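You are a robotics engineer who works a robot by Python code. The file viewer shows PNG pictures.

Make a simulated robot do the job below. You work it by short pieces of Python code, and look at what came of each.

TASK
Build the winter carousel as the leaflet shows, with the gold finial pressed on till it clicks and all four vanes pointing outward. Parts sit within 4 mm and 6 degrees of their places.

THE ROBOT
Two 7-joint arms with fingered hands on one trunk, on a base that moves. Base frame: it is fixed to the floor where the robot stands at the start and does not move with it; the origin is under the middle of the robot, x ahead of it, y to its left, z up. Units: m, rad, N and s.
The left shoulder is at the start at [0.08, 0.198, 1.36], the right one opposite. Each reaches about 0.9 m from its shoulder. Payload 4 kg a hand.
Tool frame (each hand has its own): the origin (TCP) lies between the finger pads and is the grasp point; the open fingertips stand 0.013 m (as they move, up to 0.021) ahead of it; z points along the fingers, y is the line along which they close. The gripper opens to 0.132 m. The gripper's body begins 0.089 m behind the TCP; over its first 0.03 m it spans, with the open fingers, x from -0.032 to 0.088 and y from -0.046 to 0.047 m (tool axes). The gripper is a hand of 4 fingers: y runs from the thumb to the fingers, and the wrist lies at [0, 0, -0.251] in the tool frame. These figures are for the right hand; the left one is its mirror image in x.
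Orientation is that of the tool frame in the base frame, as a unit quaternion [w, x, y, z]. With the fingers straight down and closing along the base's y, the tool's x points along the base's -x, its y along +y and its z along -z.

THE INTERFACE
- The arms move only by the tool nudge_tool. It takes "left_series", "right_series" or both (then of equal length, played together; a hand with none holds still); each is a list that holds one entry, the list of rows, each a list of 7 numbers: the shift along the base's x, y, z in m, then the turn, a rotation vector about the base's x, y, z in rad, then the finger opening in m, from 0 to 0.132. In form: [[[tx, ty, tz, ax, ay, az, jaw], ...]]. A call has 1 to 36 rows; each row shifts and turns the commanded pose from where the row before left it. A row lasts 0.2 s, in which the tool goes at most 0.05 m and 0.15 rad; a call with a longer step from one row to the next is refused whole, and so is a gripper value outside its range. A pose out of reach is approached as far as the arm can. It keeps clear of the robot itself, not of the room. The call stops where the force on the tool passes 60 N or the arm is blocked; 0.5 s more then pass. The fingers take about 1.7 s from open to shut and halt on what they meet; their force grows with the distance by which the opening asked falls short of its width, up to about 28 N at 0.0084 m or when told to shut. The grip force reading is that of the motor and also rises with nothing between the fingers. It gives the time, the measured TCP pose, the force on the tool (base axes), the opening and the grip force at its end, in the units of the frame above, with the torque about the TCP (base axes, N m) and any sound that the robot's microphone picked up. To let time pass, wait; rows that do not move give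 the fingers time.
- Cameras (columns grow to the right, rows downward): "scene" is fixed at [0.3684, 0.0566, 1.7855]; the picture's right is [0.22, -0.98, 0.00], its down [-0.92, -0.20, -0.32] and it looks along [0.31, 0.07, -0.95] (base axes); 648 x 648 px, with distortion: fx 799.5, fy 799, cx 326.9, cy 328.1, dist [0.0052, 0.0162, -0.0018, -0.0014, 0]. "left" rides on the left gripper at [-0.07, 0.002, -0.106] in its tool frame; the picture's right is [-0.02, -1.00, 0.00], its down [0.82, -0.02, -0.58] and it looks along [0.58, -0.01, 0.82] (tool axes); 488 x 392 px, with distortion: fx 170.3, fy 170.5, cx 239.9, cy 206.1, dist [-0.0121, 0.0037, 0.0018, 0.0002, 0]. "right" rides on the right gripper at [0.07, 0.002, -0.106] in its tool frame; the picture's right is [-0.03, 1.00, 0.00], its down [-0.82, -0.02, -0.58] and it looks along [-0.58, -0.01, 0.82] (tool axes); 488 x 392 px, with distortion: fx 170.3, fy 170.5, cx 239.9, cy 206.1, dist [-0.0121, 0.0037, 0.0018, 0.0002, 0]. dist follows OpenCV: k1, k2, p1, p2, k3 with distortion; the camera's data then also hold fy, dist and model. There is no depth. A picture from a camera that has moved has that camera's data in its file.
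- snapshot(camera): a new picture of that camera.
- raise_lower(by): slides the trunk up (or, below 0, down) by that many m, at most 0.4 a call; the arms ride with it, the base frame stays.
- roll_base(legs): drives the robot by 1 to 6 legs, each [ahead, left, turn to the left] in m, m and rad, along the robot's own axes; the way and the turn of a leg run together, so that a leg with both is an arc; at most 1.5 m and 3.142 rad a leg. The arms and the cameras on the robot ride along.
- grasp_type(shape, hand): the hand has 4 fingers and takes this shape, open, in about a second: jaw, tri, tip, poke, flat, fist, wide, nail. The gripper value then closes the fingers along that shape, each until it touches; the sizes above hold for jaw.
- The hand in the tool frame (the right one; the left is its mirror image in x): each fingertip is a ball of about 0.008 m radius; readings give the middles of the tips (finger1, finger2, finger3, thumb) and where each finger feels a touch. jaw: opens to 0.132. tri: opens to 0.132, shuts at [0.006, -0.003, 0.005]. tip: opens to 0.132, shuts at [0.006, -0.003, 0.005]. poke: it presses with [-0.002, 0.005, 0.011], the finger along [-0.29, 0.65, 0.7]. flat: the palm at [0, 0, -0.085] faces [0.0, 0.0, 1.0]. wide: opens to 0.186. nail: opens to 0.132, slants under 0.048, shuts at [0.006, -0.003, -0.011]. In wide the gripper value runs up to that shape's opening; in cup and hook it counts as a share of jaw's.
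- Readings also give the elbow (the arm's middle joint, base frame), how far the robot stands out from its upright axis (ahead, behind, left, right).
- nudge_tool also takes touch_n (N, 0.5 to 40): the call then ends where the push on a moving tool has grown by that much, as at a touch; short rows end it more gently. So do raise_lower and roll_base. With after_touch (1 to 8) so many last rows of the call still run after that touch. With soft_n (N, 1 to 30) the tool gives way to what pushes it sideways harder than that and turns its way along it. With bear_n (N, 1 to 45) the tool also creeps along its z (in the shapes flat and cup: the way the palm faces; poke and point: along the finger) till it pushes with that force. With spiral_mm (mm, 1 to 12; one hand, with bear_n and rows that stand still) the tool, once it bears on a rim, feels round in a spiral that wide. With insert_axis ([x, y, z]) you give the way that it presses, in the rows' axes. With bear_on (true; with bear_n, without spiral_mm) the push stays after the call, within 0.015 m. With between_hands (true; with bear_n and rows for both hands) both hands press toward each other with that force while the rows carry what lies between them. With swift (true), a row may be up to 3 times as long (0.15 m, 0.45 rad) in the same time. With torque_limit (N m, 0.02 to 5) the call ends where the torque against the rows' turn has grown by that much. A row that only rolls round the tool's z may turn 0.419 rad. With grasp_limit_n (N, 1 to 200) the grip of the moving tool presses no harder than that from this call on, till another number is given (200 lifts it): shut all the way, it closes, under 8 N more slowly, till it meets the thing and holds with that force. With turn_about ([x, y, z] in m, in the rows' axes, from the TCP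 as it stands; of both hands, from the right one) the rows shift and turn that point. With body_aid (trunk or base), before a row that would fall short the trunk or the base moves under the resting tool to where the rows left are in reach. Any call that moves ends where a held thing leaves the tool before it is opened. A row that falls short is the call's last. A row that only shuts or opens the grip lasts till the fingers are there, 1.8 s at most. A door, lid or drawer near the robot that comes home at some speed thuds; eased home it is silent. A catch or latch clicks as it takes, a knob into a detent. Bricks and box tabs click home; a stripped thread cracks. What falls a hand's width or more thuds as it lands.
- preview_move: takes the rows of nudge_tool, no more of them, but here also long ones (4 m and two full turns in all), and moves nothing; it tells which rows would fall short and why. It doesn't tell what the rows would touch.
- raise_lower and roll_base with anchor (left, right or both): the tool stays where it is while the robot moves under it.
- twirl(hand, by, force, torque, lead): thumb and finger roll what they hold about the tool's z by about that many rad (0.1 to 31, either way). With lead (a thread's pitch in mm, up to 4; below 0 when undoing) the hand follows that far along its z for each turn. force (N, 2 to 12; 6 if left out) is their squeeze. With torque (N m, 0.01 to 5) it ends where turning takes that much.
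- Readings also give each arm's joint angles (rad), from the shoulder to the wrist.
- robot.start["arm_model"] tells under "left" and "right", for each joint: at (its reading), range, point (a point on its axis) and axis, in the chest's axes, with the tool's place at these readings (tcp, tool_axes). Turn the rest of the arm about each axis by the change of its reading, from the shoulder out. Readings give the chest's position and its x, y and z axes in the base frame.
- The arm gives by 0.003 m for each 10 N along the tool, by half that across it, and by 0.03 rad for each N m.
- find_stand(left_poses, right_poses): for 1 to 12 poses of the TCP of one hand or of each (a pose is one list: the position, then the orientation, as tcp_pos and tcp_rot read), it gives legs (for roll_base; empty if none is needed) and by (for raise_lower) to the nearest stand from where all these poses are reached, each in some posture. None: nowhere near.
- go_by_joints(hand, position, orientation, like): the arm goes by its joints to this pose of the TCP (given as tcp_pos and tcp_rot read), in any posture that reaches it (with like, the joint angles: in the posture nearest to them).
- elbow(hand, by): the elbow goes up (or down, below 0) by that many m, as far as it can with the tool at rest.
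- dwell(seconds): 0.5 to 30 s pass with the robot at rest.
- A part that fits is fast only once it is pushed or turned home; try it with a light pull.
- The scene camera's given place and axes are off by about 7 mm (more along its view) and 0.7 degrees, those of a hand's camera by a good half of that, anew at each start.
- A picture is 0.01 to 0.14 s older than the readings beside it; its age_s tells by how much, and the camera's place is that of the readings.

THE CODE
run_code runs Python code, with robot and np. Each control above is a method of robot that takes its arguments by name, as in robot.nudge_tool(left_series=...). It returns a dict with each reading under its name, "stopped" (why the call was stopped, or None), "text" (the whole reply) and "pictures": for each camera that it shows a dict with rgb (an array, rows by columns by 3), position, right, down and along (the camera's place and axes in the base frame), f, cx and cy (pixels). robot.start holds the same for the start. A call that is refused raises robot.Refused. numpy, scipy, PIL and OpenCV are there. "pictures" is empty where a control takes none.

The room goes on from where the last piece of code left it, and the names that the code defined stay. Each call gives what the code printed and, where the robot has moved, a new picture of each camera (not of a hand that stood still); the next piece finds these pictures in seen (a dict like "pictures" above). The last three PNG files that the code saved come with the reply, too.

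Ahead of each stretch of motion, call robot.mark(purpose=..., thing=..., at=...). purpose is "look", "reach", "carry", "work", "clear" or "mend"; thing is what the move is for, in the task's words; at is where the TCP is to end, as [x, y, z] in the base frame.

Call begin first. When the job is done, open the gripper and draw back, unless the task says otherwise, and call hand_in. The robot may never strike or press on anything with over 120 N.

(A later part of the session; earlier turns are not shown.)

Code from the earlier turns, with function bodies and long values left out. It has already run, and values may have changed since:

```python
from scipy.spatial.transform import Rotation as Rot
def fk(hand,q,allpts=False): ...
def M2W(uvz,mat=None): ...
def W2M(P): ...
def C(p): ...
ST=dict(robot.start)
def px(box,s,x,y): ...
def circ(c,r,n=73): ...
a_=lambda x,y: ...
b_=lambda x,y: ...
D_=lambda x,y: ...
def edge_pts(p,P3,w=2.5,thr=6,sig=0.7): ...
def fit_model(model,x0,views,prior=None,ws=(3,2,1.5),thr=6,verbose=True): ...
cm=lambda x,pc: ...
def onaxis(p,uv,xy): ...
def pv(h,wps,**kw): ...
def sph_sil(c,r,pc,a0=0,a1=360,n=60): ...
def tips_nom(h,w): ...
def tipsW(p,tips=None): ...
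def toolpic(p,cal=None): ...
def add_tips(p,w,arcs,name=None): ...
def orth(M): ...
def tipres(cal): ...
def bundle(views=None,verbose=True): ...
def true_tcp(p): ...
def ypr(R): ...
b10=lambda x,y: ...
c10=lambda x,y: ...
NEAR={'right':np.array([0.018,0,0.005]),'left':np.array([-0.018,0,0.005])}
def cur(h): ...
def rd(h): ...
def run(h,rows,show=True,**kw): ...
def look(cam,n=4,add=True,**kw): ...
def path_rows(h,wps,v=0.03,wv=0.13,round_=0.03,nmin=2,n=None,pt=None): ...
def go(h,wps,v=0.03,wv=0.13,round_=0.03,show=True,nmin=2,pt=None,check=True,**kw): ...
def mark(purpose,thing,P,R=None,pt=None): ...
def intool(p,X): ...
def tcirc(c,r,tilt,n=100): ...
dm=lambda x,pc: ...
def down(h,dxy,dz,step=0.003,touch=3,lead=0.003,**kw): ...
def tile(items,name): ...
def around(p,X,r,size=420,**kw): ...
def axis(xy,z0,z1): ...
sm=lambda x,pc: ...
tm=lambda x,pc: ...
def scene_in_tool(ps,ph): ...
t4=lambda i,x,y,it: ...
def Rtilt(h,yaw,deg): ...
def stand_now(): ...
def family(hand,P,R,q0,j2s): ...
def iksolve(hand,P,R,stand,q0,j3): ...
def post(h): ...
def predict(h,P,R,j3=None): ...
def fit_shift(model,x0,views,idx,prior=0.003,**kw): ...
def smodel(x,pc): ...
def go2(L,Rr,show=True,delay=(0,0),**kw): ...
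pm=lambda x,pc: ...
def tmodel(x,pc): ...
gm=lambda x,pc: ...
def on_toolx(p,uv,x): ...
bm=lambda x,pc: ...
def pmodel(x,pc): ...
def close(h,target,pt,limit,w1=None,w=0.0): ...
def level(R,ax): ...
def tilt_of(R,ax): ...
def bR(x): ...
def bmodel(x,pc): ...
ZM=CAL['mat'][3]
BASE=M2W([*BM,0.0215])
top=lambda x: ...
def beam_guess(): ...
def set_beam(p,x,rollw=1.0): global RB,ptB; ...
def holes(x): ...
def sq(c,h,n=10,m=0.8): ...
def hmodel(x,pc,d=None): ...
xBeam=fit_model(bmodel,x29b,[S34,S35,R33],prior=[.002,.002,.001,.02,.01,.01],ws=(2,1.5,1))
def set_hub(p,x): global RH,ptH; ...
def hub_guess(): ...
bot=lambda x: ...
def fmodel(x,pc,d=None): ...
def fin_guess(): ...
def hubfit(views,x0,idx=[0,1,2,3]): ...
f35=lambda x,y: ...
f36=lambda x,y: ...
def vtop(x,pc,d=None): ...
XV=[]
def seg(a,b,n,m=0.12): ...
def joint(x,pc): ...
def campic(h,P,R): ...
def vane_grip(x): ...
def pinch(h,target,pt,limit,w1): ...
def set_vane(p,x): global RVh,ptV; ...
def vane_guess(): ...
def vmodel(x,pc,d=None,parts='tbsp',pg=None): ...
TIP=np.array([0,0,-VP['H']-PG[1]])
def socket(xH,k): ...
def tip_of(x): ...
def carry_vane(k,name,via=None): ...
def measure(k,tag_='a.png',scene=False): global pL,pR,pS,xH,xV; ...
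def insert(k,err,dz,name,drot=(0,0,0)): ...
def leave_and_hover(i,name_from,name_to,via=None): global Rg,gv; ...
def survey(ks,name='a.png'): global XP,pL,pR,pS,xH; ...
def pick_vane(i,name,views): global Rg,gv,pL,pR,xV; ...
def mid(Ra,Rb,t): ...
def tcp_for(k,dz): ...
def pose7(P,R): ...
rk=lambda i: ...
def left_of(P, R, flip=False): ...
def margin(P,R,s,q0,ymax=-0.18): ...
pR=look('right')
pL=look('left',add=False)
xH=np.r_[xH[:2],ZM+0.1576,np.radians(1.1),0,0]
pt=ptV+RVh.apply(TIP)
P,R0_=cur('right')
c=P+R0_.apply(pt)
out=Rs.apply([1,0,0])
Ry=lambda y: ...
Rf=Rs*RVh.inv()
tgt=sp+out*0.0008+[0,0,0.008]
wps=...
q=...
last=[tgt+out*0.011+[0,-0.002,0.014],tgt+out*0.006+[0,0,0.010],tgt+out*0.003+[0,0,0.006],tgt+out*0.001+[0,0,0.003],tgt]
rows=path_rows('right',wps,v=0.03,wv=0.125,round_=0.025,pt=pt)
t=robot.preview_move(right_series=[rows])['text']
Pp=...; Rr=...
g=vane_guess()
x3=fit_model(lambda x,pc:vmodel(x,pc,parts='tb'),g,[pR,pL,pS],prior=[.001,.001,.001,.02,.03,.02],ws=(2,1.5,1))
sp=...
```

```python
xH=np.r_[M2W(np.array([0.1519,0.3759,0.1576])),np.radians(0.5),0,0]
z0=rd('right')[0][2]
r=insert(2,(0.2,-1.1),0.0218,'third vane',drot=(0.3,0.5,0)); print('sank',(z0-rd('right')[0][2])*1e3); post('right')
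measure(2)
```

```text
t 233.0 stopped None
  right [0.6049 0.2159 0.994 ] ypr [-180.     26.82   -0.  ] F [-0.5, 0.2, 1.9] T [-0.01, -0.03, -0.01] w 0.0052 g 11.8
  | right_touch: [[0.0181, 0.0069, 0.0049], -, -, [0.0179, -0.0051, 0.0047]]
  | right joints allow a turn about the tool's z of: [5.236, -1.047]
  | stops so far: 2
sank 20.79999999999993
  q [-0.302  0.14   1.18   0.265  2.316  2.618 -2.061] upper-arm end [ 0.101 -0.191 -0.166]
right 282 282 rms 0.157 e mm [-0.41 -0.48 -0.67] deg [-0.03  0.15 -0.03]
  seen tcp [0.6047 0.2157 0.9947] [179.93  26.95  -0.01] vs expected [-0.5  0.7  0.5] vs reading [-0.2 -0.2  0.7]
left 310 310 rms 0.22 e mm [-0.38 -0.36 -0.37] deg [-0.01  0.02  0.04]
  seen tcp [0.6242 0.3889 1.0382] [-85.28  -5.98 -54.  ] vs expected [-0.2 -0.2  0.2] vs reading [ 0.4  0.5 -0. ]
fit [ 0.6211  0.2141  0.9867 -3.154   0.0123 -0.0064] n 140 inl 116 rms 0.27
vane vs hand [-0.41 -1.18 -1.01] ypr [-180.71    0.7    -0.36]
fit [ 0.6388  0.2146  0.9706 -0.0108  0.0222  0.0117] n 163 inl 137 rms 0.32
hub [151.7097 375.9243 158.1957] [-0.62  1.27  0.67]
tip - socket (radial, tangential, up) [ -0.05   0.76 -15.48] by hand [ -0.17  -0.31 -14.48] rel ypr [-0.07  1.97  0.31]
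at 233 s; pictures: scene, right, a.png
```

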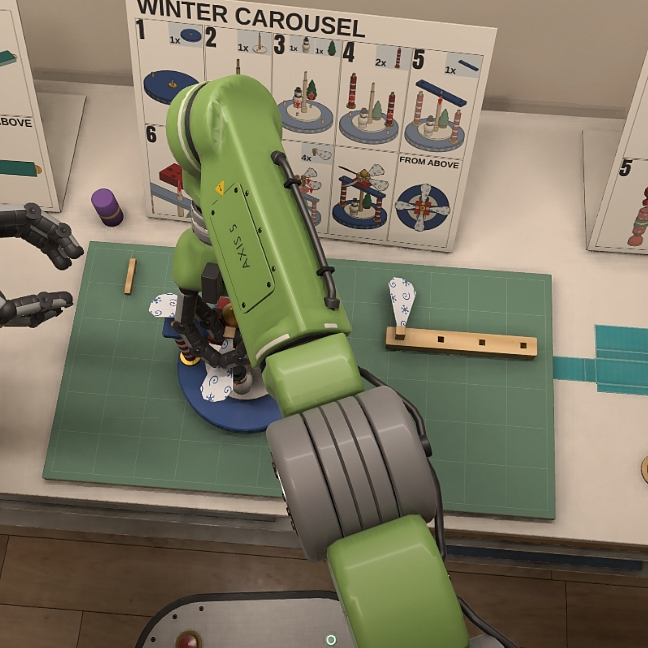

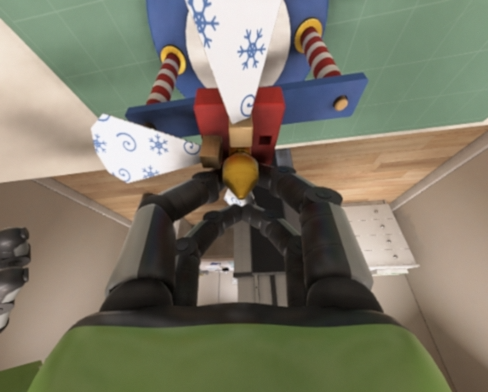

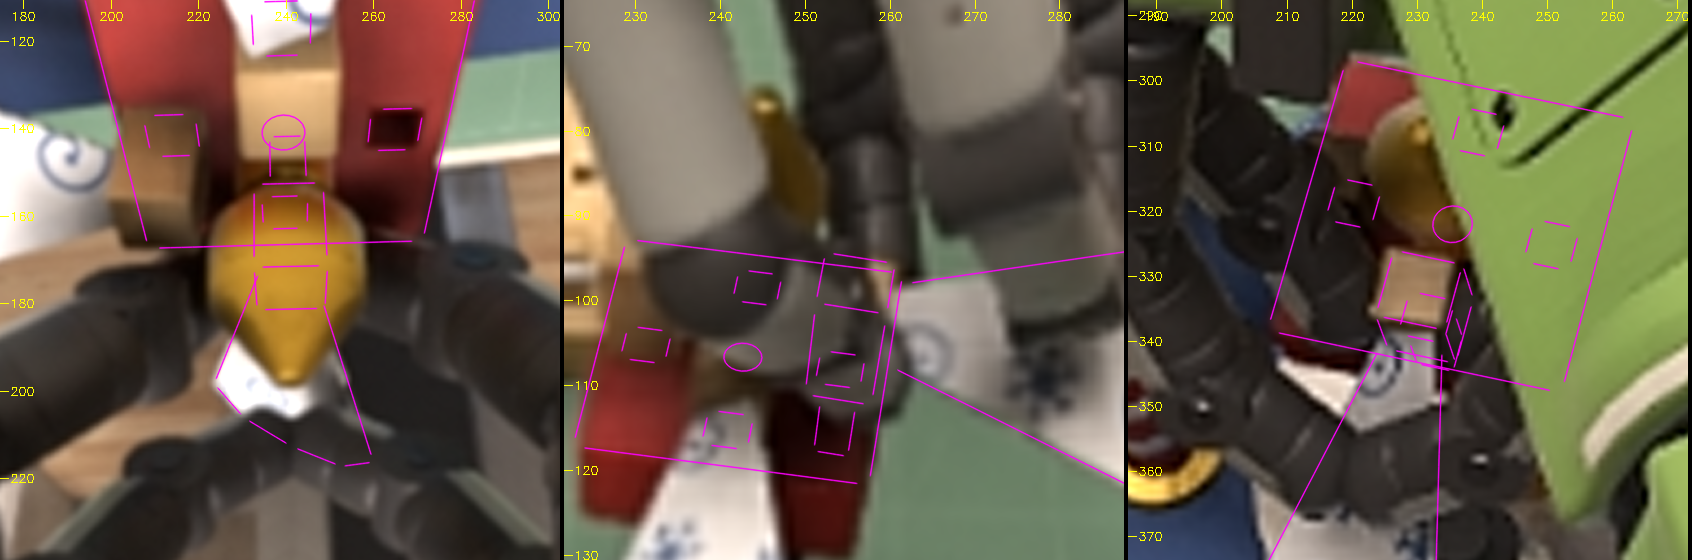

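```python
P,R=cur('right'); Q=P+R.apply(NEAR['right']); gv,Rg=vane_grip(XV[0]); hov=gv+[0,0,0.028]
Rz=lambda d:Rot.from_euler('z',d,degrees=True)
wps=[(Q+[-0.003,0,0.022],R,0.019),([0.603,0.212,Q[2]+0.042],R,0.019),([0.64,0.125,Q[2]+0.048],Rz(-55)*R,0.021),([0.70,0.075,Q[2]+0.03],Rz(-120)*R,0.023),(hov+[-0.003,0.006,0.06],Rg,0.023),(hov,Rg,0.023)]
q=np.array(ST['right_joint angles'])
for w in wps:
    q,e,p3=iksolve('right',np.array(w[0])-w[1].apply(NEAR['right']),w[1],stand_now(),q,0.8); print(q.round(2),round(e,2),p3.round(3))
rows=path_rows('right',wps,v=0.03,wv=0.13,round_=0.012,pt=NEAR['right']); print(len(rows))
Pp,Rr=P.copy(),R
for w in rows:
    Pp=Pp+w[:3]; Rr=Rot.from_rotvec(w[3:6])*Rr; print((Pp+Rr.apply(NEAR['right'])-[0,0,ZM]).round(3),ypr(Rr),round(w[6],4))
t=robot.preview_move(right_series=[rows])['text']; print(t)
assert t.startswith('every row is in reach') and len(rows)<=36
mark('clear','third vane',P+[-0.017,0,0.042])
r=run('right',[[0,0,0,0,0,0,0.019]]*3,show=False); print('opened',r['right_width'],r['stopped'],r['right_fingertips'],r.get('right_touch'))
assert r['right_width']>0.016 and not r['stopped']
for w in rows: w[6]=max(w[6],0.019)
mark('reach','fourth vane',hov,Rg,NEAR['right'])
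r=run('right',rows); post('right')
survey([0,1,2])
```

```text
[-0.31  0.12  1.18  0.36  2.11  2.86 -2.25] 0.0 [ 0.098 -0.192 -0.167]
[-0.31  0.05  1.38  0.24  2.11  2.86 -2.24] 0.0 [ 0.086 -0.196 -0.168]
[ 0.03 -0.24  1.23  0.93  2.33  2.86 -1.5 ] 0.0 [ 0.038 -0.197 -0.163]
[ 0.15 -0.25  0.8   1.51  2.75  2.2  -0.04] 0.0 [ 0.038 -0.192 -0.163]
[ 0.03 -0.41  0.8   1.43  2.62  1.64  1.16] 0.0 [ 0.012 -0.196 -0.154]
[ 0.05 -0.41  0.8   1.24  2.72  1.39  1.24] 0.0 [ 0.012 -0.195 -0.154]
29
[0.617 0.216 0.18 ] [179.93  26.95  -0.01] 0.0088
[0.61  0.214 0.2  ] [179.93  26.95  -0.01] 0.019
[0.606 0.206 0.212] [175.51  26.88   1.98] 0.0191
[0.611 0.194 0.213] [167.34  26.39   5.66] 0.0194
[0.616 0.183 0.214] [159.26  25.45   9.19] 0.0197
[0.62  0.171 0.214] [151.34  24.06  12.51] 0.0199
[0.625 0.159 0.215] [143.61  22.29  15.56] 0.0202
[0.63  0.148 0.216] [136.1   20.15  18.28] 0.0205
[0.635 0.136 0.217] [128.8   17.71  20.65] 0.0207
[0.64  0.125 0.217] [121.7   15.    22.65] 0.021
[0.647 0.119 0.216] [114.79  12.08  24.27] 0.0212
[0.654 0.114 0.214] [108.04   8.99  25.51] 0.0215
[0.66  0.108 0.211] [101.4    5.79  26.37] 0.0217
[0.667 0.102 0.209] [94.83  2.5  26.84] 0.0219
[0.674 0.097 0.207] [88.3  -0.81 26.94] 0.0221
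[0.681 0.091 0.205] [81.76 -4.12 26.66] 0.0224
[0.688 0.085 0.203] [75.16 -7.37 26.  ] 0.0226
[0.694 0.08  0.201] [ 68.47 -10.52  24.95] 0.0228
[0.7   0.074 0.198] [ 61.64 -13.52  23.52] 0.023
[0.702 0.07  0.187] [ 54.6  -16.22  21.67] 0.023
[0.703 0.065 0.176] [ 47.36 -18.69  19.45] 0.023
[0.705 0.06  0.164] [ 39.93 -20.86  16.89] 0.023
[0.706 0.055 0.153] [ 32.3  -22.7   14.01] 0.023
[0.707 0.051 0.142] [ 24.48 -24.16  10.85] 0.023
[0.709 0.046 0.131] [ 16.5  -25.21   7.47] 0.023
[0.71  0.041 0.118] [  8.41 -25.82   3.93] 0.023
[0.712 0.038 0.091] [  7.98 -25.84   3.74] 0.023
[0.713 0.036 0.069] [  7.98 -25.84   3.74] 0.023
[0.713 0.035 0.059] [  7.98 -25.84   3.74] 0.023
every row is in reach
right fingertips at the last pose, as now bent (base frame): [[0.711, 0.046, 0.87], [0.743, 0.044, 0.887], [0.745, 0.034, 0.886], [0.714, 0.023, 0.87]]
opened 0.0181 None [[0.0181, 0.0179, 0.0052], [-0.0174, 0.0171, 0.0051], [-0.018, -0.0168, 0.0053], [0.0178, -0.0166, 0.005]] None
t 241.0 stopped None
  right [0.7273 0.0351 0.8839] ypr [  8.63 -25.55   4.32] F [0.0, -0.9, -0.4] T [-0.02, 0.01, 0.01] w 0.0214 g 0.1
  | right joints allow a turn about the tool's z of: [1.745, -4.189]
  | stops so far: 2
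  q [ 0.058 -0.283  0.539  1.435  2.709  1.47   1.189] upper-arm end [ 0.032 -0.195 -0.161]
right 259 259 rms 0.166 e mm [-0.85 -0.13 -0.21] deg [ 0.06  0.07 -0.02]
  seen tcp [0.7272 0.0356 0.8853] [  8.53 -25.59   4.29] vs expected [-0.  -1.1  1.4] vs reading [-0.1  0.5  1.4]
left 310 309 rms 0.232 e mm [-0.56  0.43  0.04] deg [-0.12 -0.03  0.11]
  seen tcp [0.6243 0.3884 1.0382] [-85.25  -6.06 -53.96] vs expected [ 0.  -0.5 -0. ] vs reading [-1.7  0.4  0.4]
fit [ 0.6393  0.2151  0.9694 -0.0087  0.0171  0.0127] n 204 inl 180 rms 0.3
hub [152.3143 376.322  157.0001] [-0.5   0.98  0.73]
 vane 0 block foot - socket [ 0.45 -0.73  1.67] rel ypr [-0.37  3.02 -0.74]
 vane 1 block foot - socket [0.36 0.11 1.35] rel ypr [-0.44  4.94 -0.69]
 vane 2 block foot - socket [0.78 0.46 0.93] rel ypr [-0.54  4.36  1.6 ]
at 241 s; pictures: scene, right, a.png
```

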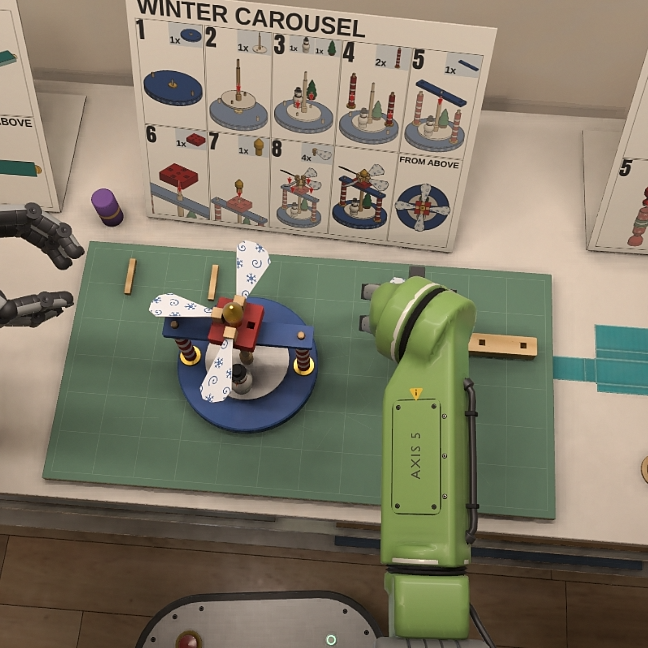

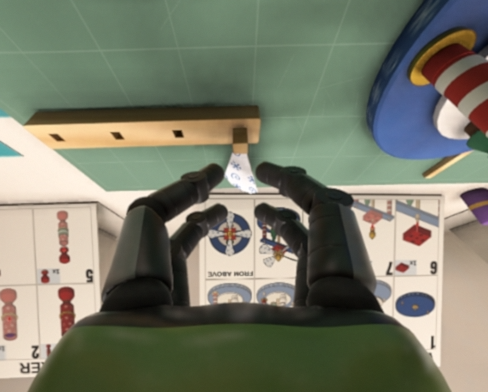

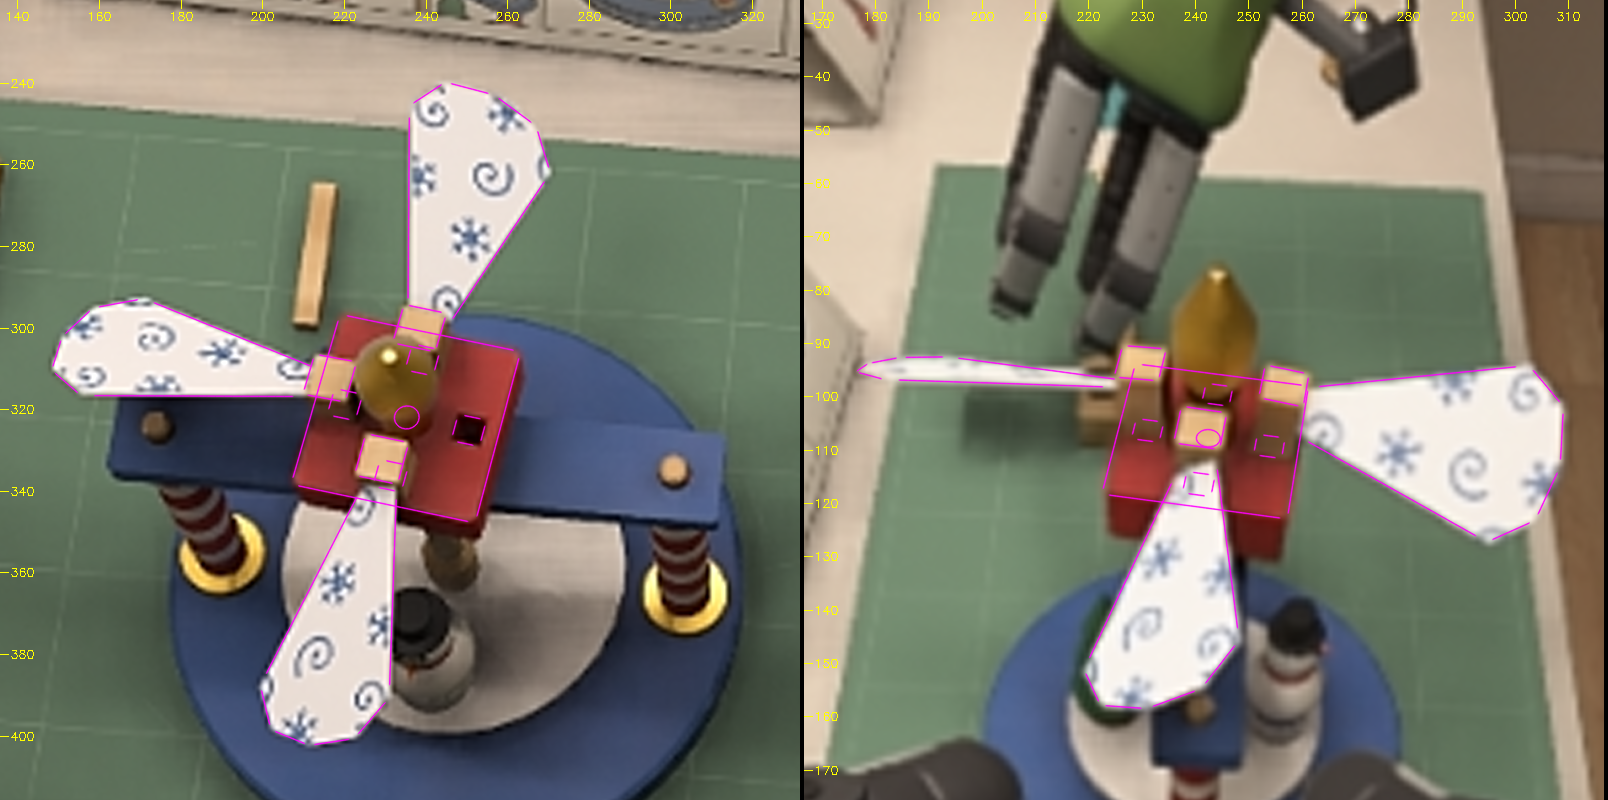

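```python
pS_before=pS; pL_before=pL
pick_vane(0,'fourth vane',[]); post('right')
```

```text
vane in picture off by px [0.3 0.5]
t 242.3 stopped None
  right [0.7267 0.0378 0.8538] ypr [  7.96 -25.6    3.46] F [0.3, -0.2, 0.2] T [-0.01, 0.02, 0.0] w 0.0214 g 0.1
  | right joints allow a turn about the tool's z of: [1.745, -4.189]
  | stops so far: 2
right 191 191 rms 0.178 e mm [-0.67  0.45  0.19] deg [-0.01 -0.16  0.  ]
  seen tcp [0.7259 0.037  0.8551] [  7.97 -25.74   3.53] vs expected [-1.4  0.3 -1.3] vs reading [-0.8 -0.8  1.3]
centring [ 1.4 -0.3  0.8]
t 244.0 stopped None
  right [0.7269 0.0374 0.8556] ypr [  7.96 -25.6    3.46] F [0.5, -0.4, 0.6] T [0.0, 0.01, -0.01] w 0.0057 g 12.4
  | left_mean force: [-0.12, -0.18, 0.04]
  | right_mean force: [-0.06, -0.13, 0.23]
  | right_touch: [[0.0181, 0.0061, 0.0047], -, -, [0.0179, -0.0061, 0.0052]]
  | right joints allow a turn about the tool's z of: [1.745, -4.189]
  | stops so far: 2
  tips [[0.0175, 0.0122, 0.0045], [-0.0178, 0.0059, 0.0047], [-0.0181, -0.0043, 0.0035], [0.0179, -0.0111, 0.0049]]
right 204 204 rms 0.15 e mm [-0.76  0.49 -0.14] deg [ 0.1  -0.07  0.06]
  seen tcp [0.7274 0.0362 0.8552] [  7.99 -25.77   3.62] vs expected [ 0.1 -0.5 -0.7] vs reading [ 0.5 -1.2 -0.4]
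left 301 300 rms 0.224 e mm [-1.12 -0.2  -0.09] deg [-0.01 -0.12  0.09]
  seen tcp [0.624 0.388 1.038] [-85.33  -6.1  -53.87] vs expected [-0.3 -0.4 -0.2] vs reading [-2.  -0.   0.2]
fit [0.7122 0.0347 0.1175 0.0429 0.0247] n 93 inl 79 rms 0.27
[  0.4954  -0.0374   0.      -8.0206 -25.2672  20.4598]
t 246.1 stopped None
  right [0.7259 0.0363 0.8842] ypr [  8.31 -28.7    3.32] F [0.0, 0.2, 0.3] T [-0.02, 0.01, 0.02] w 0.0052 g 12.2
  | right_touch: [[0.018, 0.0062, 0.0049], -, -, [0.0182, -0.0068, 0.0048]]
  | right joints allow a turn about the tool's z of: [1.745, -4.189]
  | stops so far: 2
right 272 272 rms 0.173 e mm [-1.45  0.34  0.3 ] deg [-0.02 -0.08 -0.02]
  seen tcp [0.7257 0.0367 0.8844] [  8.14 -28.73   3.19] vs expected [-0.4  0.3  0.6] vs reading [-0.2  0.4  0.2]
left 281 281 rms 0.237 e mm [-0.69  0.5   0.15] deg [-0.12 -0.03  0.11]
  seen tcp [0.6242 0.3884 1.0383] [-85.26  -6.07 -53.97] vs expected [0.2 0.5 0.3] vs reading [-1.8  0.4  0.5]
fit [ 0.7098  0.0354  0.8774  0.1205  0.0017 -0.0212] n 245 inl 207 rms 0.3
[-1.1432  0.2671  0.7557] [ 6.9061  0.0977 -1.2151]
  q [ 0.033 -0.311  0.52   1.468  2.697  1.389  1.253] upper-arm end [ 0.027 -0.196 -0.16 ]
at 246 s; pictures: scene, right, a.png
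```

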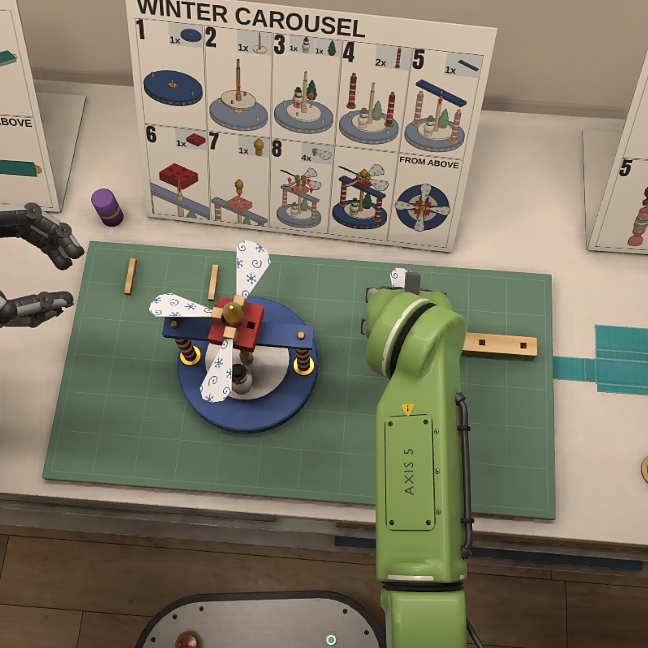

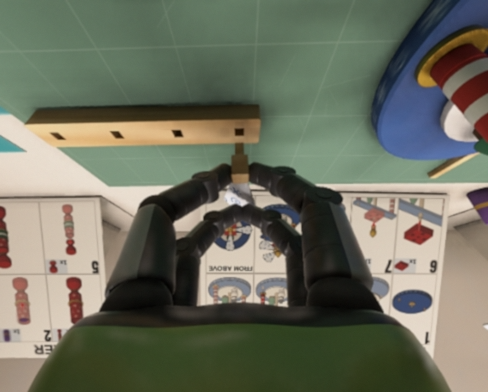

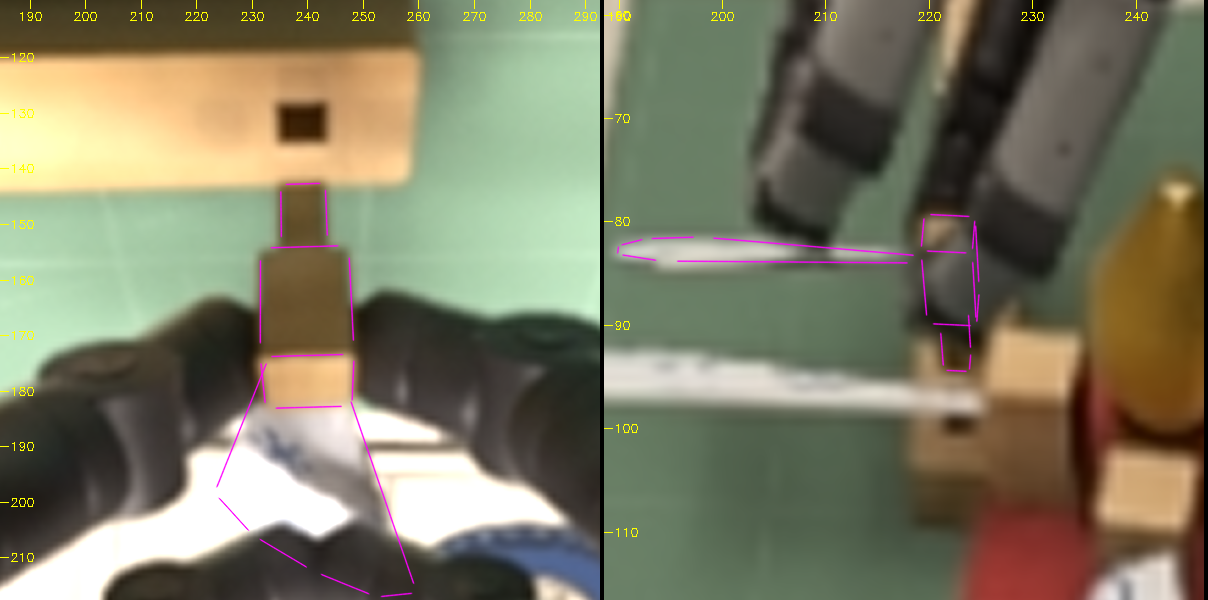

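```python
pS=look('scene'); print('ptV',ptV*1e3,RVh.as_euler('ZYX',degrees=True))
for p in (pR,pL,pS): p.pop('_front',None)
g0=xV.copy(); g0[:3]-=np.array([-1.1432,0.2671,0.7557])*1e-3
for start in (g0,xV):
    x3=fit_model(vmodel,start,[pR,pL,pS],prior=[.002,.002,.002,.02,.03,.02],ws=(2,1.5,1)); print('  tool',intool(pR,x3[:3])*1e3,'tip',intool(pR,tip_of(x3))*1e3,np.degrees(x3[3:]))
xr=fit_model(vmodel,g0,[pR],prior=[.002,.002,.002,.02,.03,.02],ws=(2,1.5,1)); print('  R only',intool(pR,xr[:3])*1e3,'tip',intool(pR,tip_of(xr))*1e3,np.degrees(xr[3:]))
print('  pre-lift',intool(pR,g0[:3])*1e3,'tip',intool(pR,tip_of(g0))*1e3)
tile([around(p,xV[:3]+[0.035,0,-0.008],0.055,size=560,curves=vmodel(g0,C(p))) for p in (pR,pL,pS)],'a.png')
tile([around(p,xV[:3]+[0.035,0,-0.008],0.055,size=560,curves=vmodel(x3,C(p))) for p in (pR,pL,pS)],'b.png')
```

```text
ptV [17.3857  0.8286 -1.5856] [-179.7415  -28.9873  179.3983]
fit [ 0.7097  0.0354  0.8775  0.121   0.0012 -0.0167] n 325 inl 260 rms 0.29
  tool [17.3972  0.7971 -1.6419] tip [32.4981  0.6769 25.6485] [ 6.9304  0.0672 -0.9595]
fit [ 0.7097  0.0354  0.8775  0.1208  0.0013 -0.0174] n 322 inl 258 rms 0.28
  tool [17.4104  0.8108 -1.6545] tip [32.516   0.6694 25.6332] [ 6.9199  0.0766 -0.9984]
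fit [ 0.7067  0.0351  0.8798  0.119  -0.019  -0.0306] n 122 inl 114 rms 0.27
  R only [18.9677  0.8658 -5.1971] tip [33.5156  0.311  22.3868] [ 6.8178 -1.0896 -1.7515]
  pre-lift [16.7891  0.4314 -0.3874] tip [31.9048  0.1721 26.8939]
at 246 s; pictures: a.png, b.png
```

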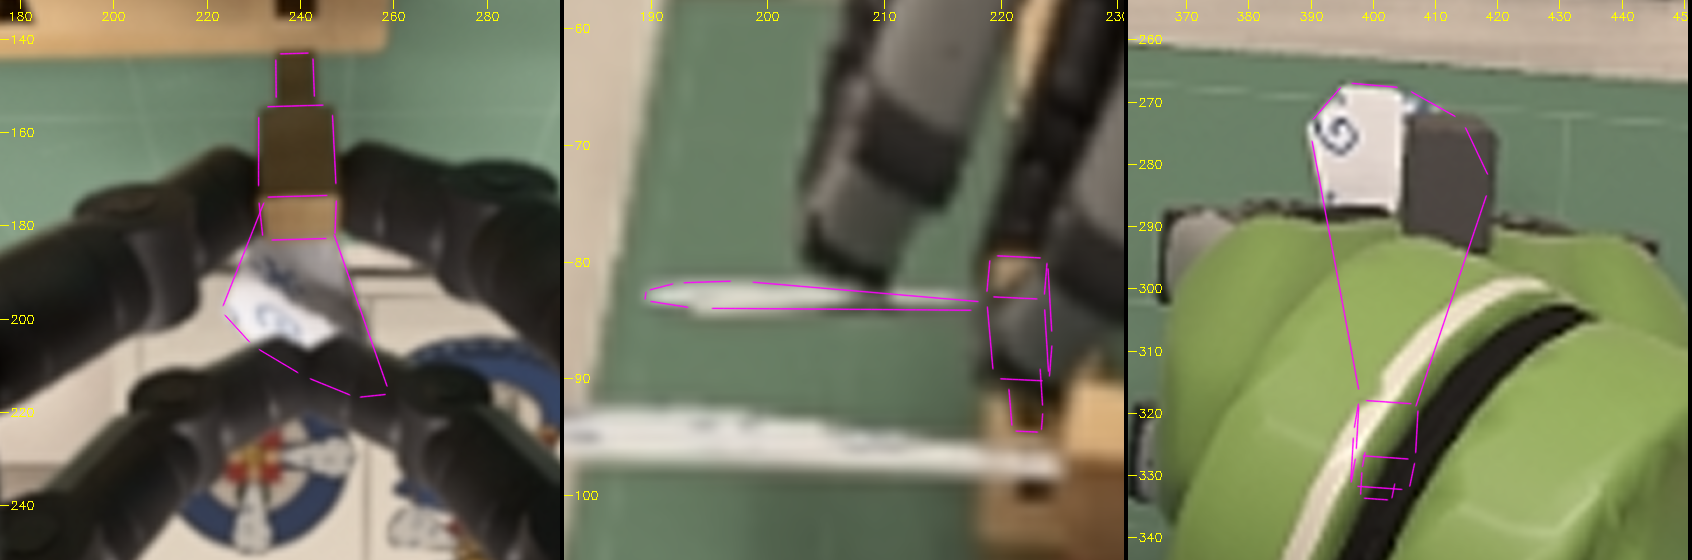

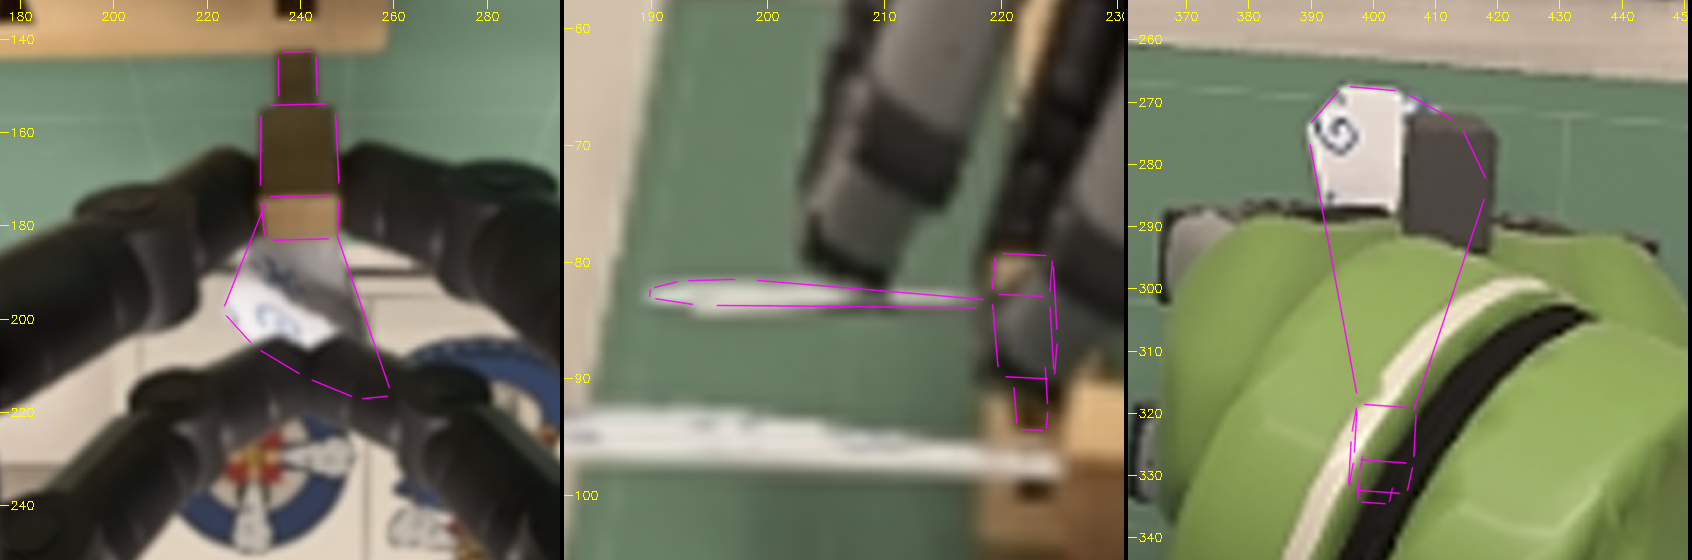

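```python
xs=x3.copy(); xs[:3]+=np.array([0.55,0.0,-0.35])*1e-3; xs[5]=np.radians(-0.6); set_vane(pR,xs); print(ptV*1e3)
xH=np.r_[M2W(np.array([0.1519,0.3759,0.1576])),np.radians(-0.6),0,0]
sp,Rs=socket(xH,3); pt=ptV+RVh.apply(TIP); P,R0_=cur('right'); c=P+R0_.apply(pt); out=Rs.apply([1,0,0])
Ry=lambda y:Rot.from_euler('z',y,degrees=True)*RVh.inv()
Rf=Rs*RVh.inv(); tgt=sp+out*0.0014+[0,0,0.008]
wps=[([c[0],c[1]+0.004,ZM+0.12],Ry(3)),([0.69,0.075,ZM+0.188],Ry(-35)),([0.641,0.172,ZM+0.185],Ry(-88))]
q=np.array(ST['right_joint angles'])
for w in wps+[(tgt,Rf),(tgt-[0,0,0.022],Rf)]:
    q,e,p3=iksolve('right',np.array(w[0])-w[1].apply(pt),w[1],stand_now(),q,0.7); print(q.round(2),round(e,2),p3.round(3))
last=[tgt+out*0.014+[0,0,0.015],tgt+out*0.007+[0,0,0.011],tgt+out*0.003+[0,0,0.007],tgt+out*0.001+[0,0,0.003],tgt]
rows=path_rows('right',wps,v=0.03,wv=0.125,round_=0.025,pt=pt)
Pp,Rr=P.copy(),R0_
for w in rows: Pp=Pp+w[:3]; Rr=Rot.from_rotvec(w[3:6])*Rr
for l in last:
    P2=l-Rf.apply(pt); rows.append([*map(float,P2-Pp),*map(float,(Rf*Rr.inv()).as_rotvec()),0.0]); Pp,Rr=P2,Rf
print(len(rows)); t=robot.preview_move(right_series=[rows+[[0,0,-0.004,0,0,0,0]]*6])['text']; print(t)
Pp,Rr=P.copy(),R0_
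for w in rows:
    Pp=Pp+w[:3]; Rr=Rot.from_rotvec(w[3:6])*Rr; tp=Pp+Rr.apply(pt); Rv=Rr*RVh
    print((tp-[0,0,ZM]).round(3),Rv.as_euler('ZYX',degrees=True)[0].round(1),'camera corner',(Pp+Rr.apply([0.088,0,-0.089])-[0,0,ZM]).round(3),'wrist',(Pp+Rr.apply([0,0,-0.251])-[0,0,ZM]).round(3))
PL,RL=cur('left'); print('left corner',(PL+RL.apply([-0.088,0,-0.089])-[0,0,ZM]).round(3),'left tips',(PL+RL.apply(np.array(ST['left_fingertips']))-[0,0,ZM]).round(3))
print(fk('right',q,True)[2])
```

```text
[17.1021  0.747  -1.0837]
[ 0.01 -0.37  0.7   1.59  2.54  1.7   1.21] 0.0 [ 0.018 -0.198 -0.157]
[-0.27 -0.19  0.7   1.6   1.8   2.34  1.62] 0.0 [ 0.049 -0.206 -0.165]
[-0.5  -0.02  1.24  0.53  1.41  2.86  2.39] 0.0 [ 0.076 -0.199 -0.168]
[-0.54  0.1   1.07  0.56  1.44  2.86  2.49] 0.0 [ 0.093 -0.189 -0.167]
[-0.54  0.14  0.89  0.69  1.44  2.86  2.49] 0.0 [ 0.098 -0.186 -0.166]
23
every row is in reach
right fingertips at the last pose, as now bent (base frame): [[0.651, 0.194, 0.978], [0.645, 0.163, 0.996], [0.634, 0.163, 0.996], [0.628, 0.194, 0.978]]
[0.71  0.036 0.044] 6.5 camera corner [0.606 0.023 0.117] wrist [0.605 0.025 0.302]
[0.71  0.037 0.065] 5.5 camera corner [0.606 0.026 0.139] wrist [0.605 0.028 0.323]
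[0.71  0.038 0.094] 4.2 camera corner [0.606 0.029 0.168] wrist [0.605 0.03  0.352]
[0.709 0.041 0.118] 2.3 camera corner [0.605 0.035 0.192] wrist [0.603 0.036 0.377]
[0.706 0.046 0.134] -4.6 camera corner [0.602 0.054 0.207] wrist [0.6   0.054 0.392]
[0.703 0.053 0.146] -11.5 camera corner [0.6   0.073 0.22 ] wrist [0.598 0.073 0.404]
[0.699 0.059 0.158] -18.4 camera corner [0.599 0.091 0.232] wrist [0.598 0.092 0.416]
[0.695 0.066 0.171] -25.3 camera corner [0.6   0.11  0.244] wrist [0.599 0.111 0.429]
[0.691 0.073 0.182] -32.2 camera corner [0.602 0.127 0.256] wrist [0.601 0.129 0.44 ]
[0.686 0.083 0.187] -39.1 camera corner [0.604 0.148 0.261] wrist [0.603 0.149 0.446]
[0.68  0.095 0.187] -46.0 camera corner [0.606 0.17  0.261] wrist [0.606 0.171 0.446]
[0.674 0.108 0.187] -52.8 camera corner [0.61  0.19  0.261] wrist [0.609 0.192 0.445]
[0.667 0.12  0.187] -59.7 camera corner [0.614 0.21  0.26 ] wrist [0.613 0.212 0.445]
[0.661 0.133 0.186] -66.6 camera corner [0.618 0.229 0.26 ] wrist [0.618 0.23  0.444]
[0.654 0.146 0.186] -73.5 camera corner [0.624 0.246 0.26 ] wrist [0.624 0.247 0.444]
[0.648 0.158 0.185] -80.4 camera corner [0.63  0.261 0.259] wrist [0.63  0.263 0.444]
[0.643 0.168 0.185] -85.6 camera corner [0.634 0.272 0.259] wrist [0.634 0.273 0.443]
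[0.641 0.172 0.185] -88.0 camera corner [0.636 0.277 0.259] wrist [0.637 0.278 0.443]
[0.639 0.182 0.181] -90.6 camera corner [0.639 0.287 0.254] wrist [0.639 0.288 0.439]
[0.639 0.189 0.177] -90.6 camera corner [0.639 0.294 0.25 ] wrist [0.639 0.295 0.435]
[0.639 0.193 0.173] -90.6 camera corner [0.639 0.298 0.246] wrist [0.639 0.299 0.431]
[0.639 0.195 0.169] -90.6 camera corner [0.639 0.3   0.242] wrist [0.639 0.301 0.427]
[0.639 0.196 0.166] -90.6 camera corner [0.639 0.301 0.239] wrist [0.639 0.302 0.424]
left corner [0.622 0.409 0.349] left tips [[0.652 0.378 0.238]
 [0.648 0.398 0.209]
 [0.597 0.392 0.208]
 [0.6   0.371 0.238]]
[[ 0.0785 -0.1981  0.1002]
 [ 0.0786 -0.1981  0.0001]
 [ 0.0984 -0.1863 -0.1663]
 [ 0.2382 -0.1031 -0.2214]
 [ 0.3258 -0.0509 -0.242 ]
 [ 0.502   0.0539 -0.2103]
 [ 0.4939  0.021  -0.2715]]
at 246 s; pictures: scene
```

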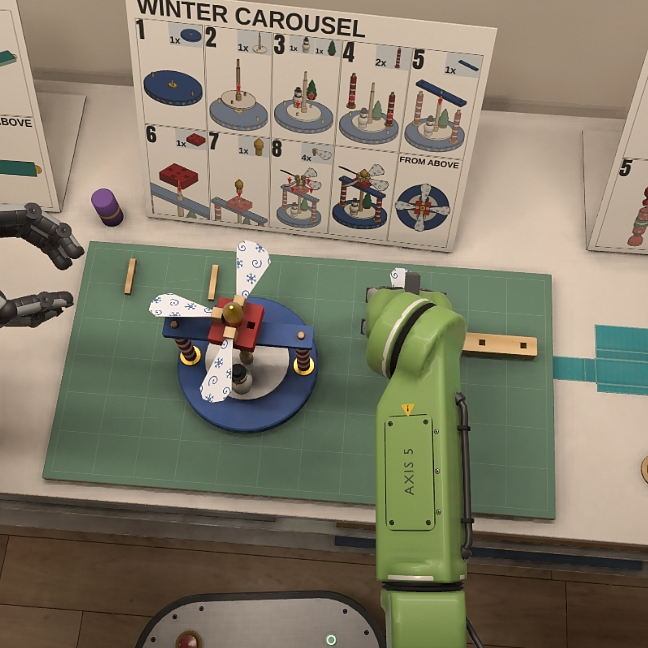

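```python
mark('carry','fourth vane',tgt,Rf,pt)
r=run('right',rows); post('right'); print(stand_now())
measure(3)
g=vane_guess(); print('by hand',W2M(g[:3])*1e3,np.degrees(g[3:]))
for p,nm in ((pR,'R'),(pL,'L'),(pS,'S')):
    p.pop('_front',None)
    try:
        xh=fit_model(hmodel,np.r_[xH[:2],ZM+0.1576,xH[3],0,0],[p],prior=[.002,.002,.00001,.03,.0002,.0002],ws=(2,1.5,1),verbose=False)
        xv=fit_model(lambda x,pc:vmodel(x,pc,parts='tb'),g,[p],prior=[.002,.002,.00001,.03,.0002,.002],ws=(2,1.5,1),verbose=False)
        sp,Rs=socket(xh,3); print(nm,W2M(xh[:3])*1e3,np.degrees(xh[3]).round(2),W2M(xv[:3])*1e3,(Rs.inv().apply(tip_of(xv)-sp)*1e3).round(2),(Rs.inv().apply(tip_of(g)-sp)*1e3).round(2))
    except Exception as e: print(nm,e)
tile([around(p,g[:3]+[0,-0.02,-0.01],0.06,size=560,curves=vmodel(g,C(p))+hmodel(xH,None),gain=1.3) for p in (pR,pL,pS)],'b.png')
```

```text
t 251.0 stopped None
  right [0.6381 0.18   1.0158] ypr [-90.43   0.28 -28.66] F [0.2, -0.2, 0.3] T [0.03, 0.01, 0.03] w 0.0052 g 12.1
  | right_touch: [[0.0183, 0.0057, 0.0059], -, -, [0.0182, -0.0051, 0.0051]]
  | right joints allow a turn about the tool's z of: [0.524, -5.934]
  | stops so far: 2
  q [-0.536  0.086  1.094  0.536  1.506  2.801  2.552] upper-arm end [ 0.091 -0.191 -0.167]
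(0.164, 0.1358, np.float64(0.2316632572446895), 1.4271)
right 194 194 rms 0.158 e mm [-0.57  1.21  0.44] deg [-0.11 -0.14  0.05]
  seen tcp [0.6381 0.1816 1.0164] [-90.39   0.1  -28.69] vs expected [ 0.1  0.9 -0.2] vs reading [-0.   1.6  0.6]
left 307 307 rms 0.215 e mm [0.42 0.1  0.35] deg [-0.14 -0.03  0.07]
  seen tcp [0.6245 0.3892 1.0383] [-85.21  -5.97 -54.03] vs expected [0.3 0.8 0. ] vs reading [-0.5  0.8  0.3]
fit [ 0.6392  0.1972  1.0091 -1.5848  0.0041  0.0008] n 150 inl 128 rms 0.29
vane vs hand [0.24 0.11 0.01] ypr [-90.8    0.24   0.05]
fit [ 0.639   0.2148  0.9699 -0.0076 -0.0013 -0.0185] n 145 inl 123 rms 0.28
hub [151.9045 376.0307 157.4989] [-0.43 -0.07 -1.06]
tip - socket (radial, tangential, up) [0.54 0.37 7.67] by hand [0.63 0.24 7.66] rel ypr [-0.37  1.3  -0.03]
by hand [149.6912 358.5368 196.678 ] [-90.6042   0.2747   0.237 ]
R [151.7774 375.7528 157.5997] -0.91 [149.7609 358.6268 196.6782] [0.09 0.52 7.89] [0.19 0.46 7.89]
L [152.2266 376.664  157.5999] 0.6 [149.9243 358.7312 196.6779] [ 0.93 -0.12  7.89] [ 1.15 -0.33  7.89]
S [152.2494 375.5039 157.6   ] -0.8 [150.3435 358.5436 196.678 ] [-0.09  0.56  7.89] [ 0.01 -0.07  7.89]
at 251 s; pictures: scene, right, a.png, b.png
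```

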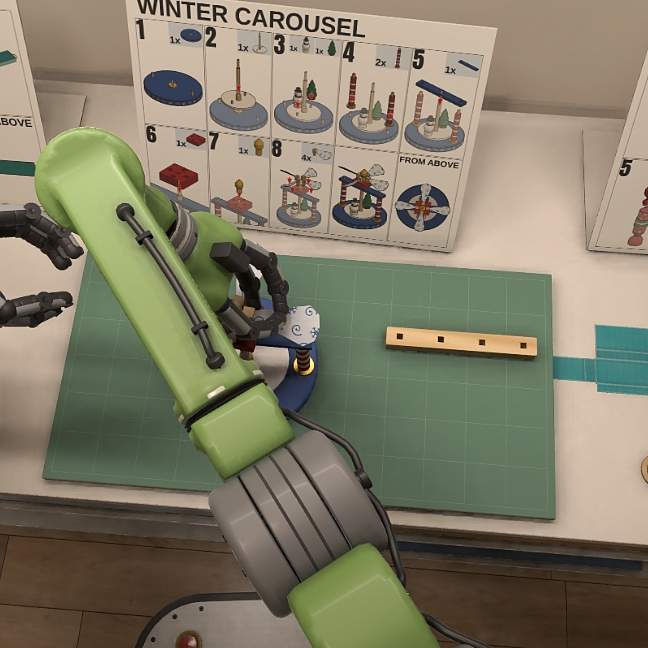

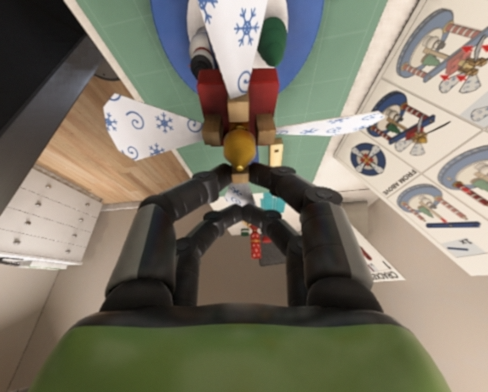

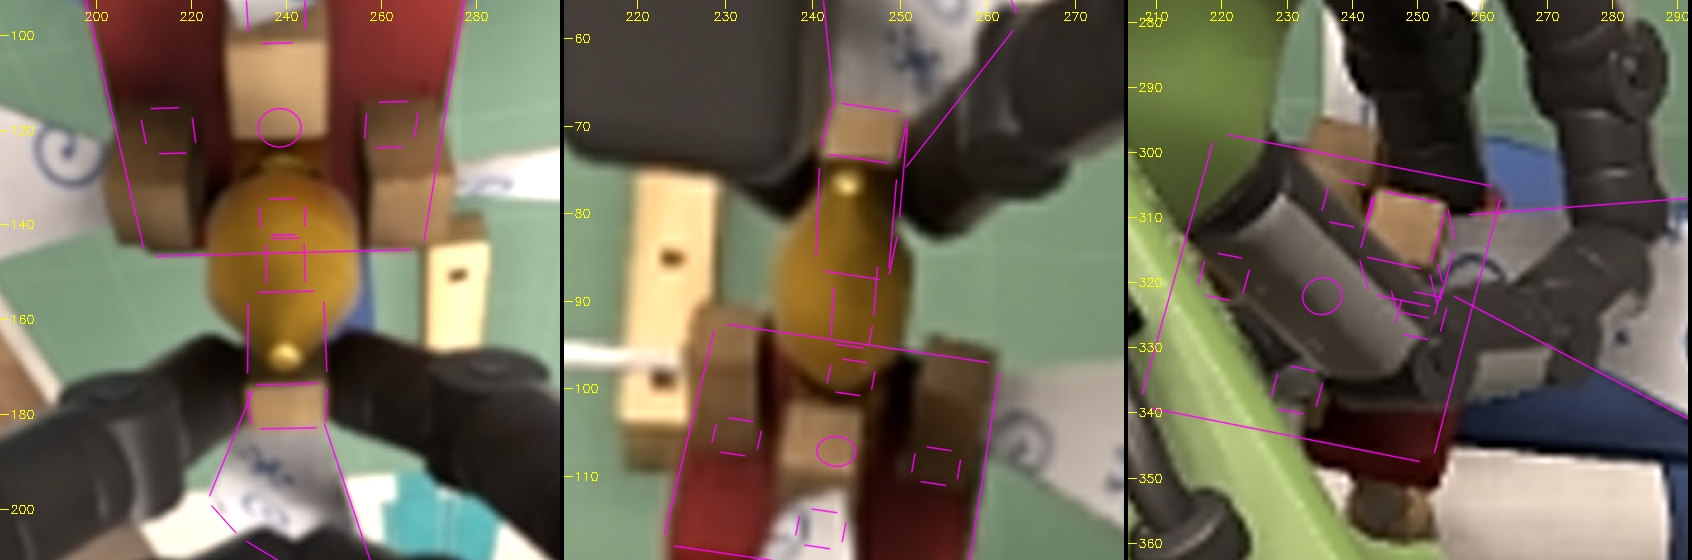

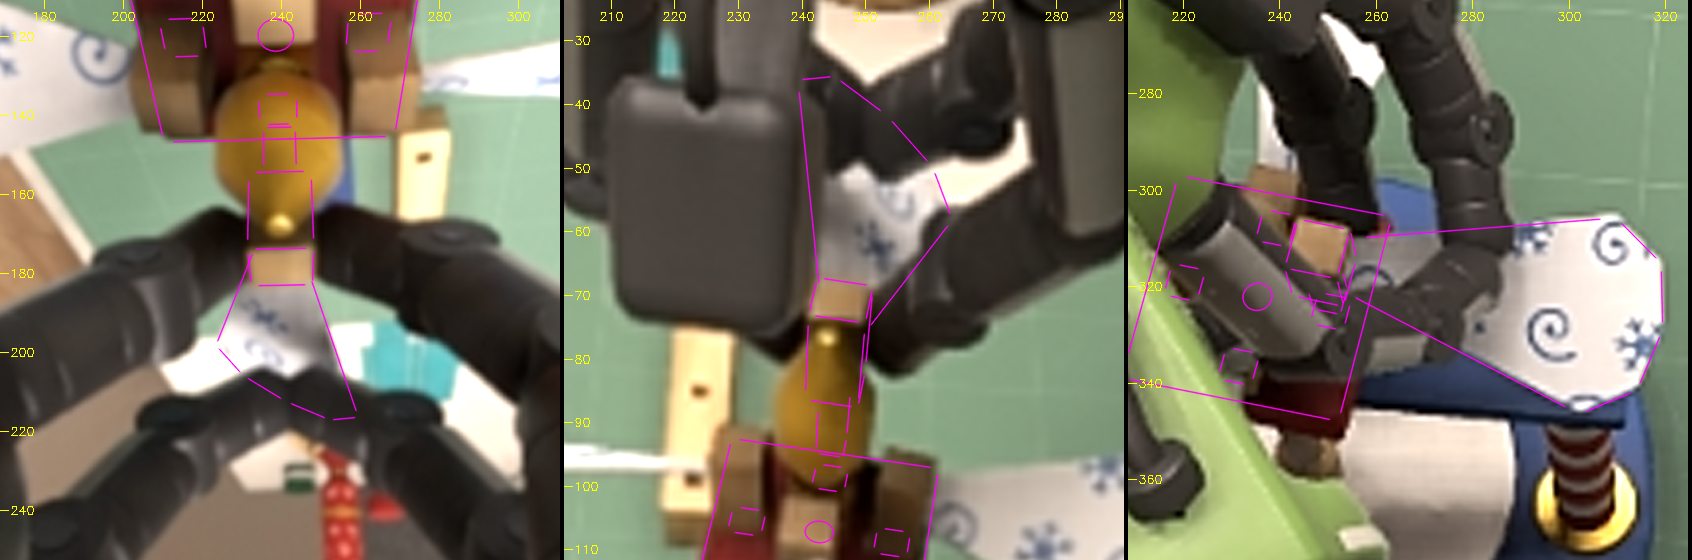

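```python
xH=np.r_[M2W(np.array([0.1519,0.3759,0.1576])),np.radians(-0.6),0,0]
z0=rd('right')[0][2]
r=insert(3,(0.4,0.35),0.0212,'fourth vane',drot=(0.2,0.3,0)); print('sank',(z0-rd('right')[0][2])*1e3); post('right')
measure(3)
print('beam yaw',np.degrees(xBeam[3:]),W2M(xBeam[:3])*1e3,'BASE',BASE)
```

```text
t 254.3 stopped None
  right [0.6375 0.1808 0.9952] ypr [-90.43   0.28 -28.66] F [0.4, -0.4, 0.4] T [-0.01, -0.02, 0.0] w 0.0053 g 11.5
  | right_touch: [[0.0185, 0.0059, 0.0049], -, -, [0.0185, -0.006, 0.0045]]
  | right joints allow a turn about the tool's z of: [0.524, -5.934]
  | stops so far: 2
sank 20.600000000000062
  q [-0.536  0.106  0.974  0.62   1.555  2.752  2.604] upper-arm end [ 0.094 -0.189 -0.167]
right 174 174 rms 0.138 e mm [-1.56  0.77 -0.43] deg [-0.08 -0.18  0.05]
  seen tcp [0.6375 0.1818 0.9951] [-90.36   0.06 -28.64] vs expected [-0.3  0.   0. ] vs reading [-0.   1.  -0.1]
left 283 283 rms 0.216 e mm [ 0.31 -0.12  0.3 ] deg [-0.12 -0.07  0.04]
  seen tcp [0.6244 0.3891 1.0383] [-85.25  -5.97 -54.01] vs expected [-0.1 -0.1 -0.1] vs reading [-0.7  0.6  0.3]
fit [ 0.6388  0.1984  0.9902 -1.5837  0.0226  0.0155] n 122 inl 100 rms 0.24
vane vs hand [0.41 1.06 2.37] ypr [-90.74   1.3    0.89]
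fit [ 0.6385  0.2151  0.9701 -0.0296 -0.0027 -0.0137] n 142 inl 123 rms 0.26
hub [151.4707 376.4293 157.6502] [-1.7  -0.15 -0.78]
tip - socket (radial, tangential, up) [ -1.2    1.21 -11.26] by hand [  0.38   0.48 -13.66] rel ypr [0.95 2.08 0.75]
beam yaw [-83.6902   0.3408   0.1358] [152.408  376.6688 131.2054] BASE [0.6391 0.2154 0.8339]
at 255 s; pictures: scene, right, a.png
```

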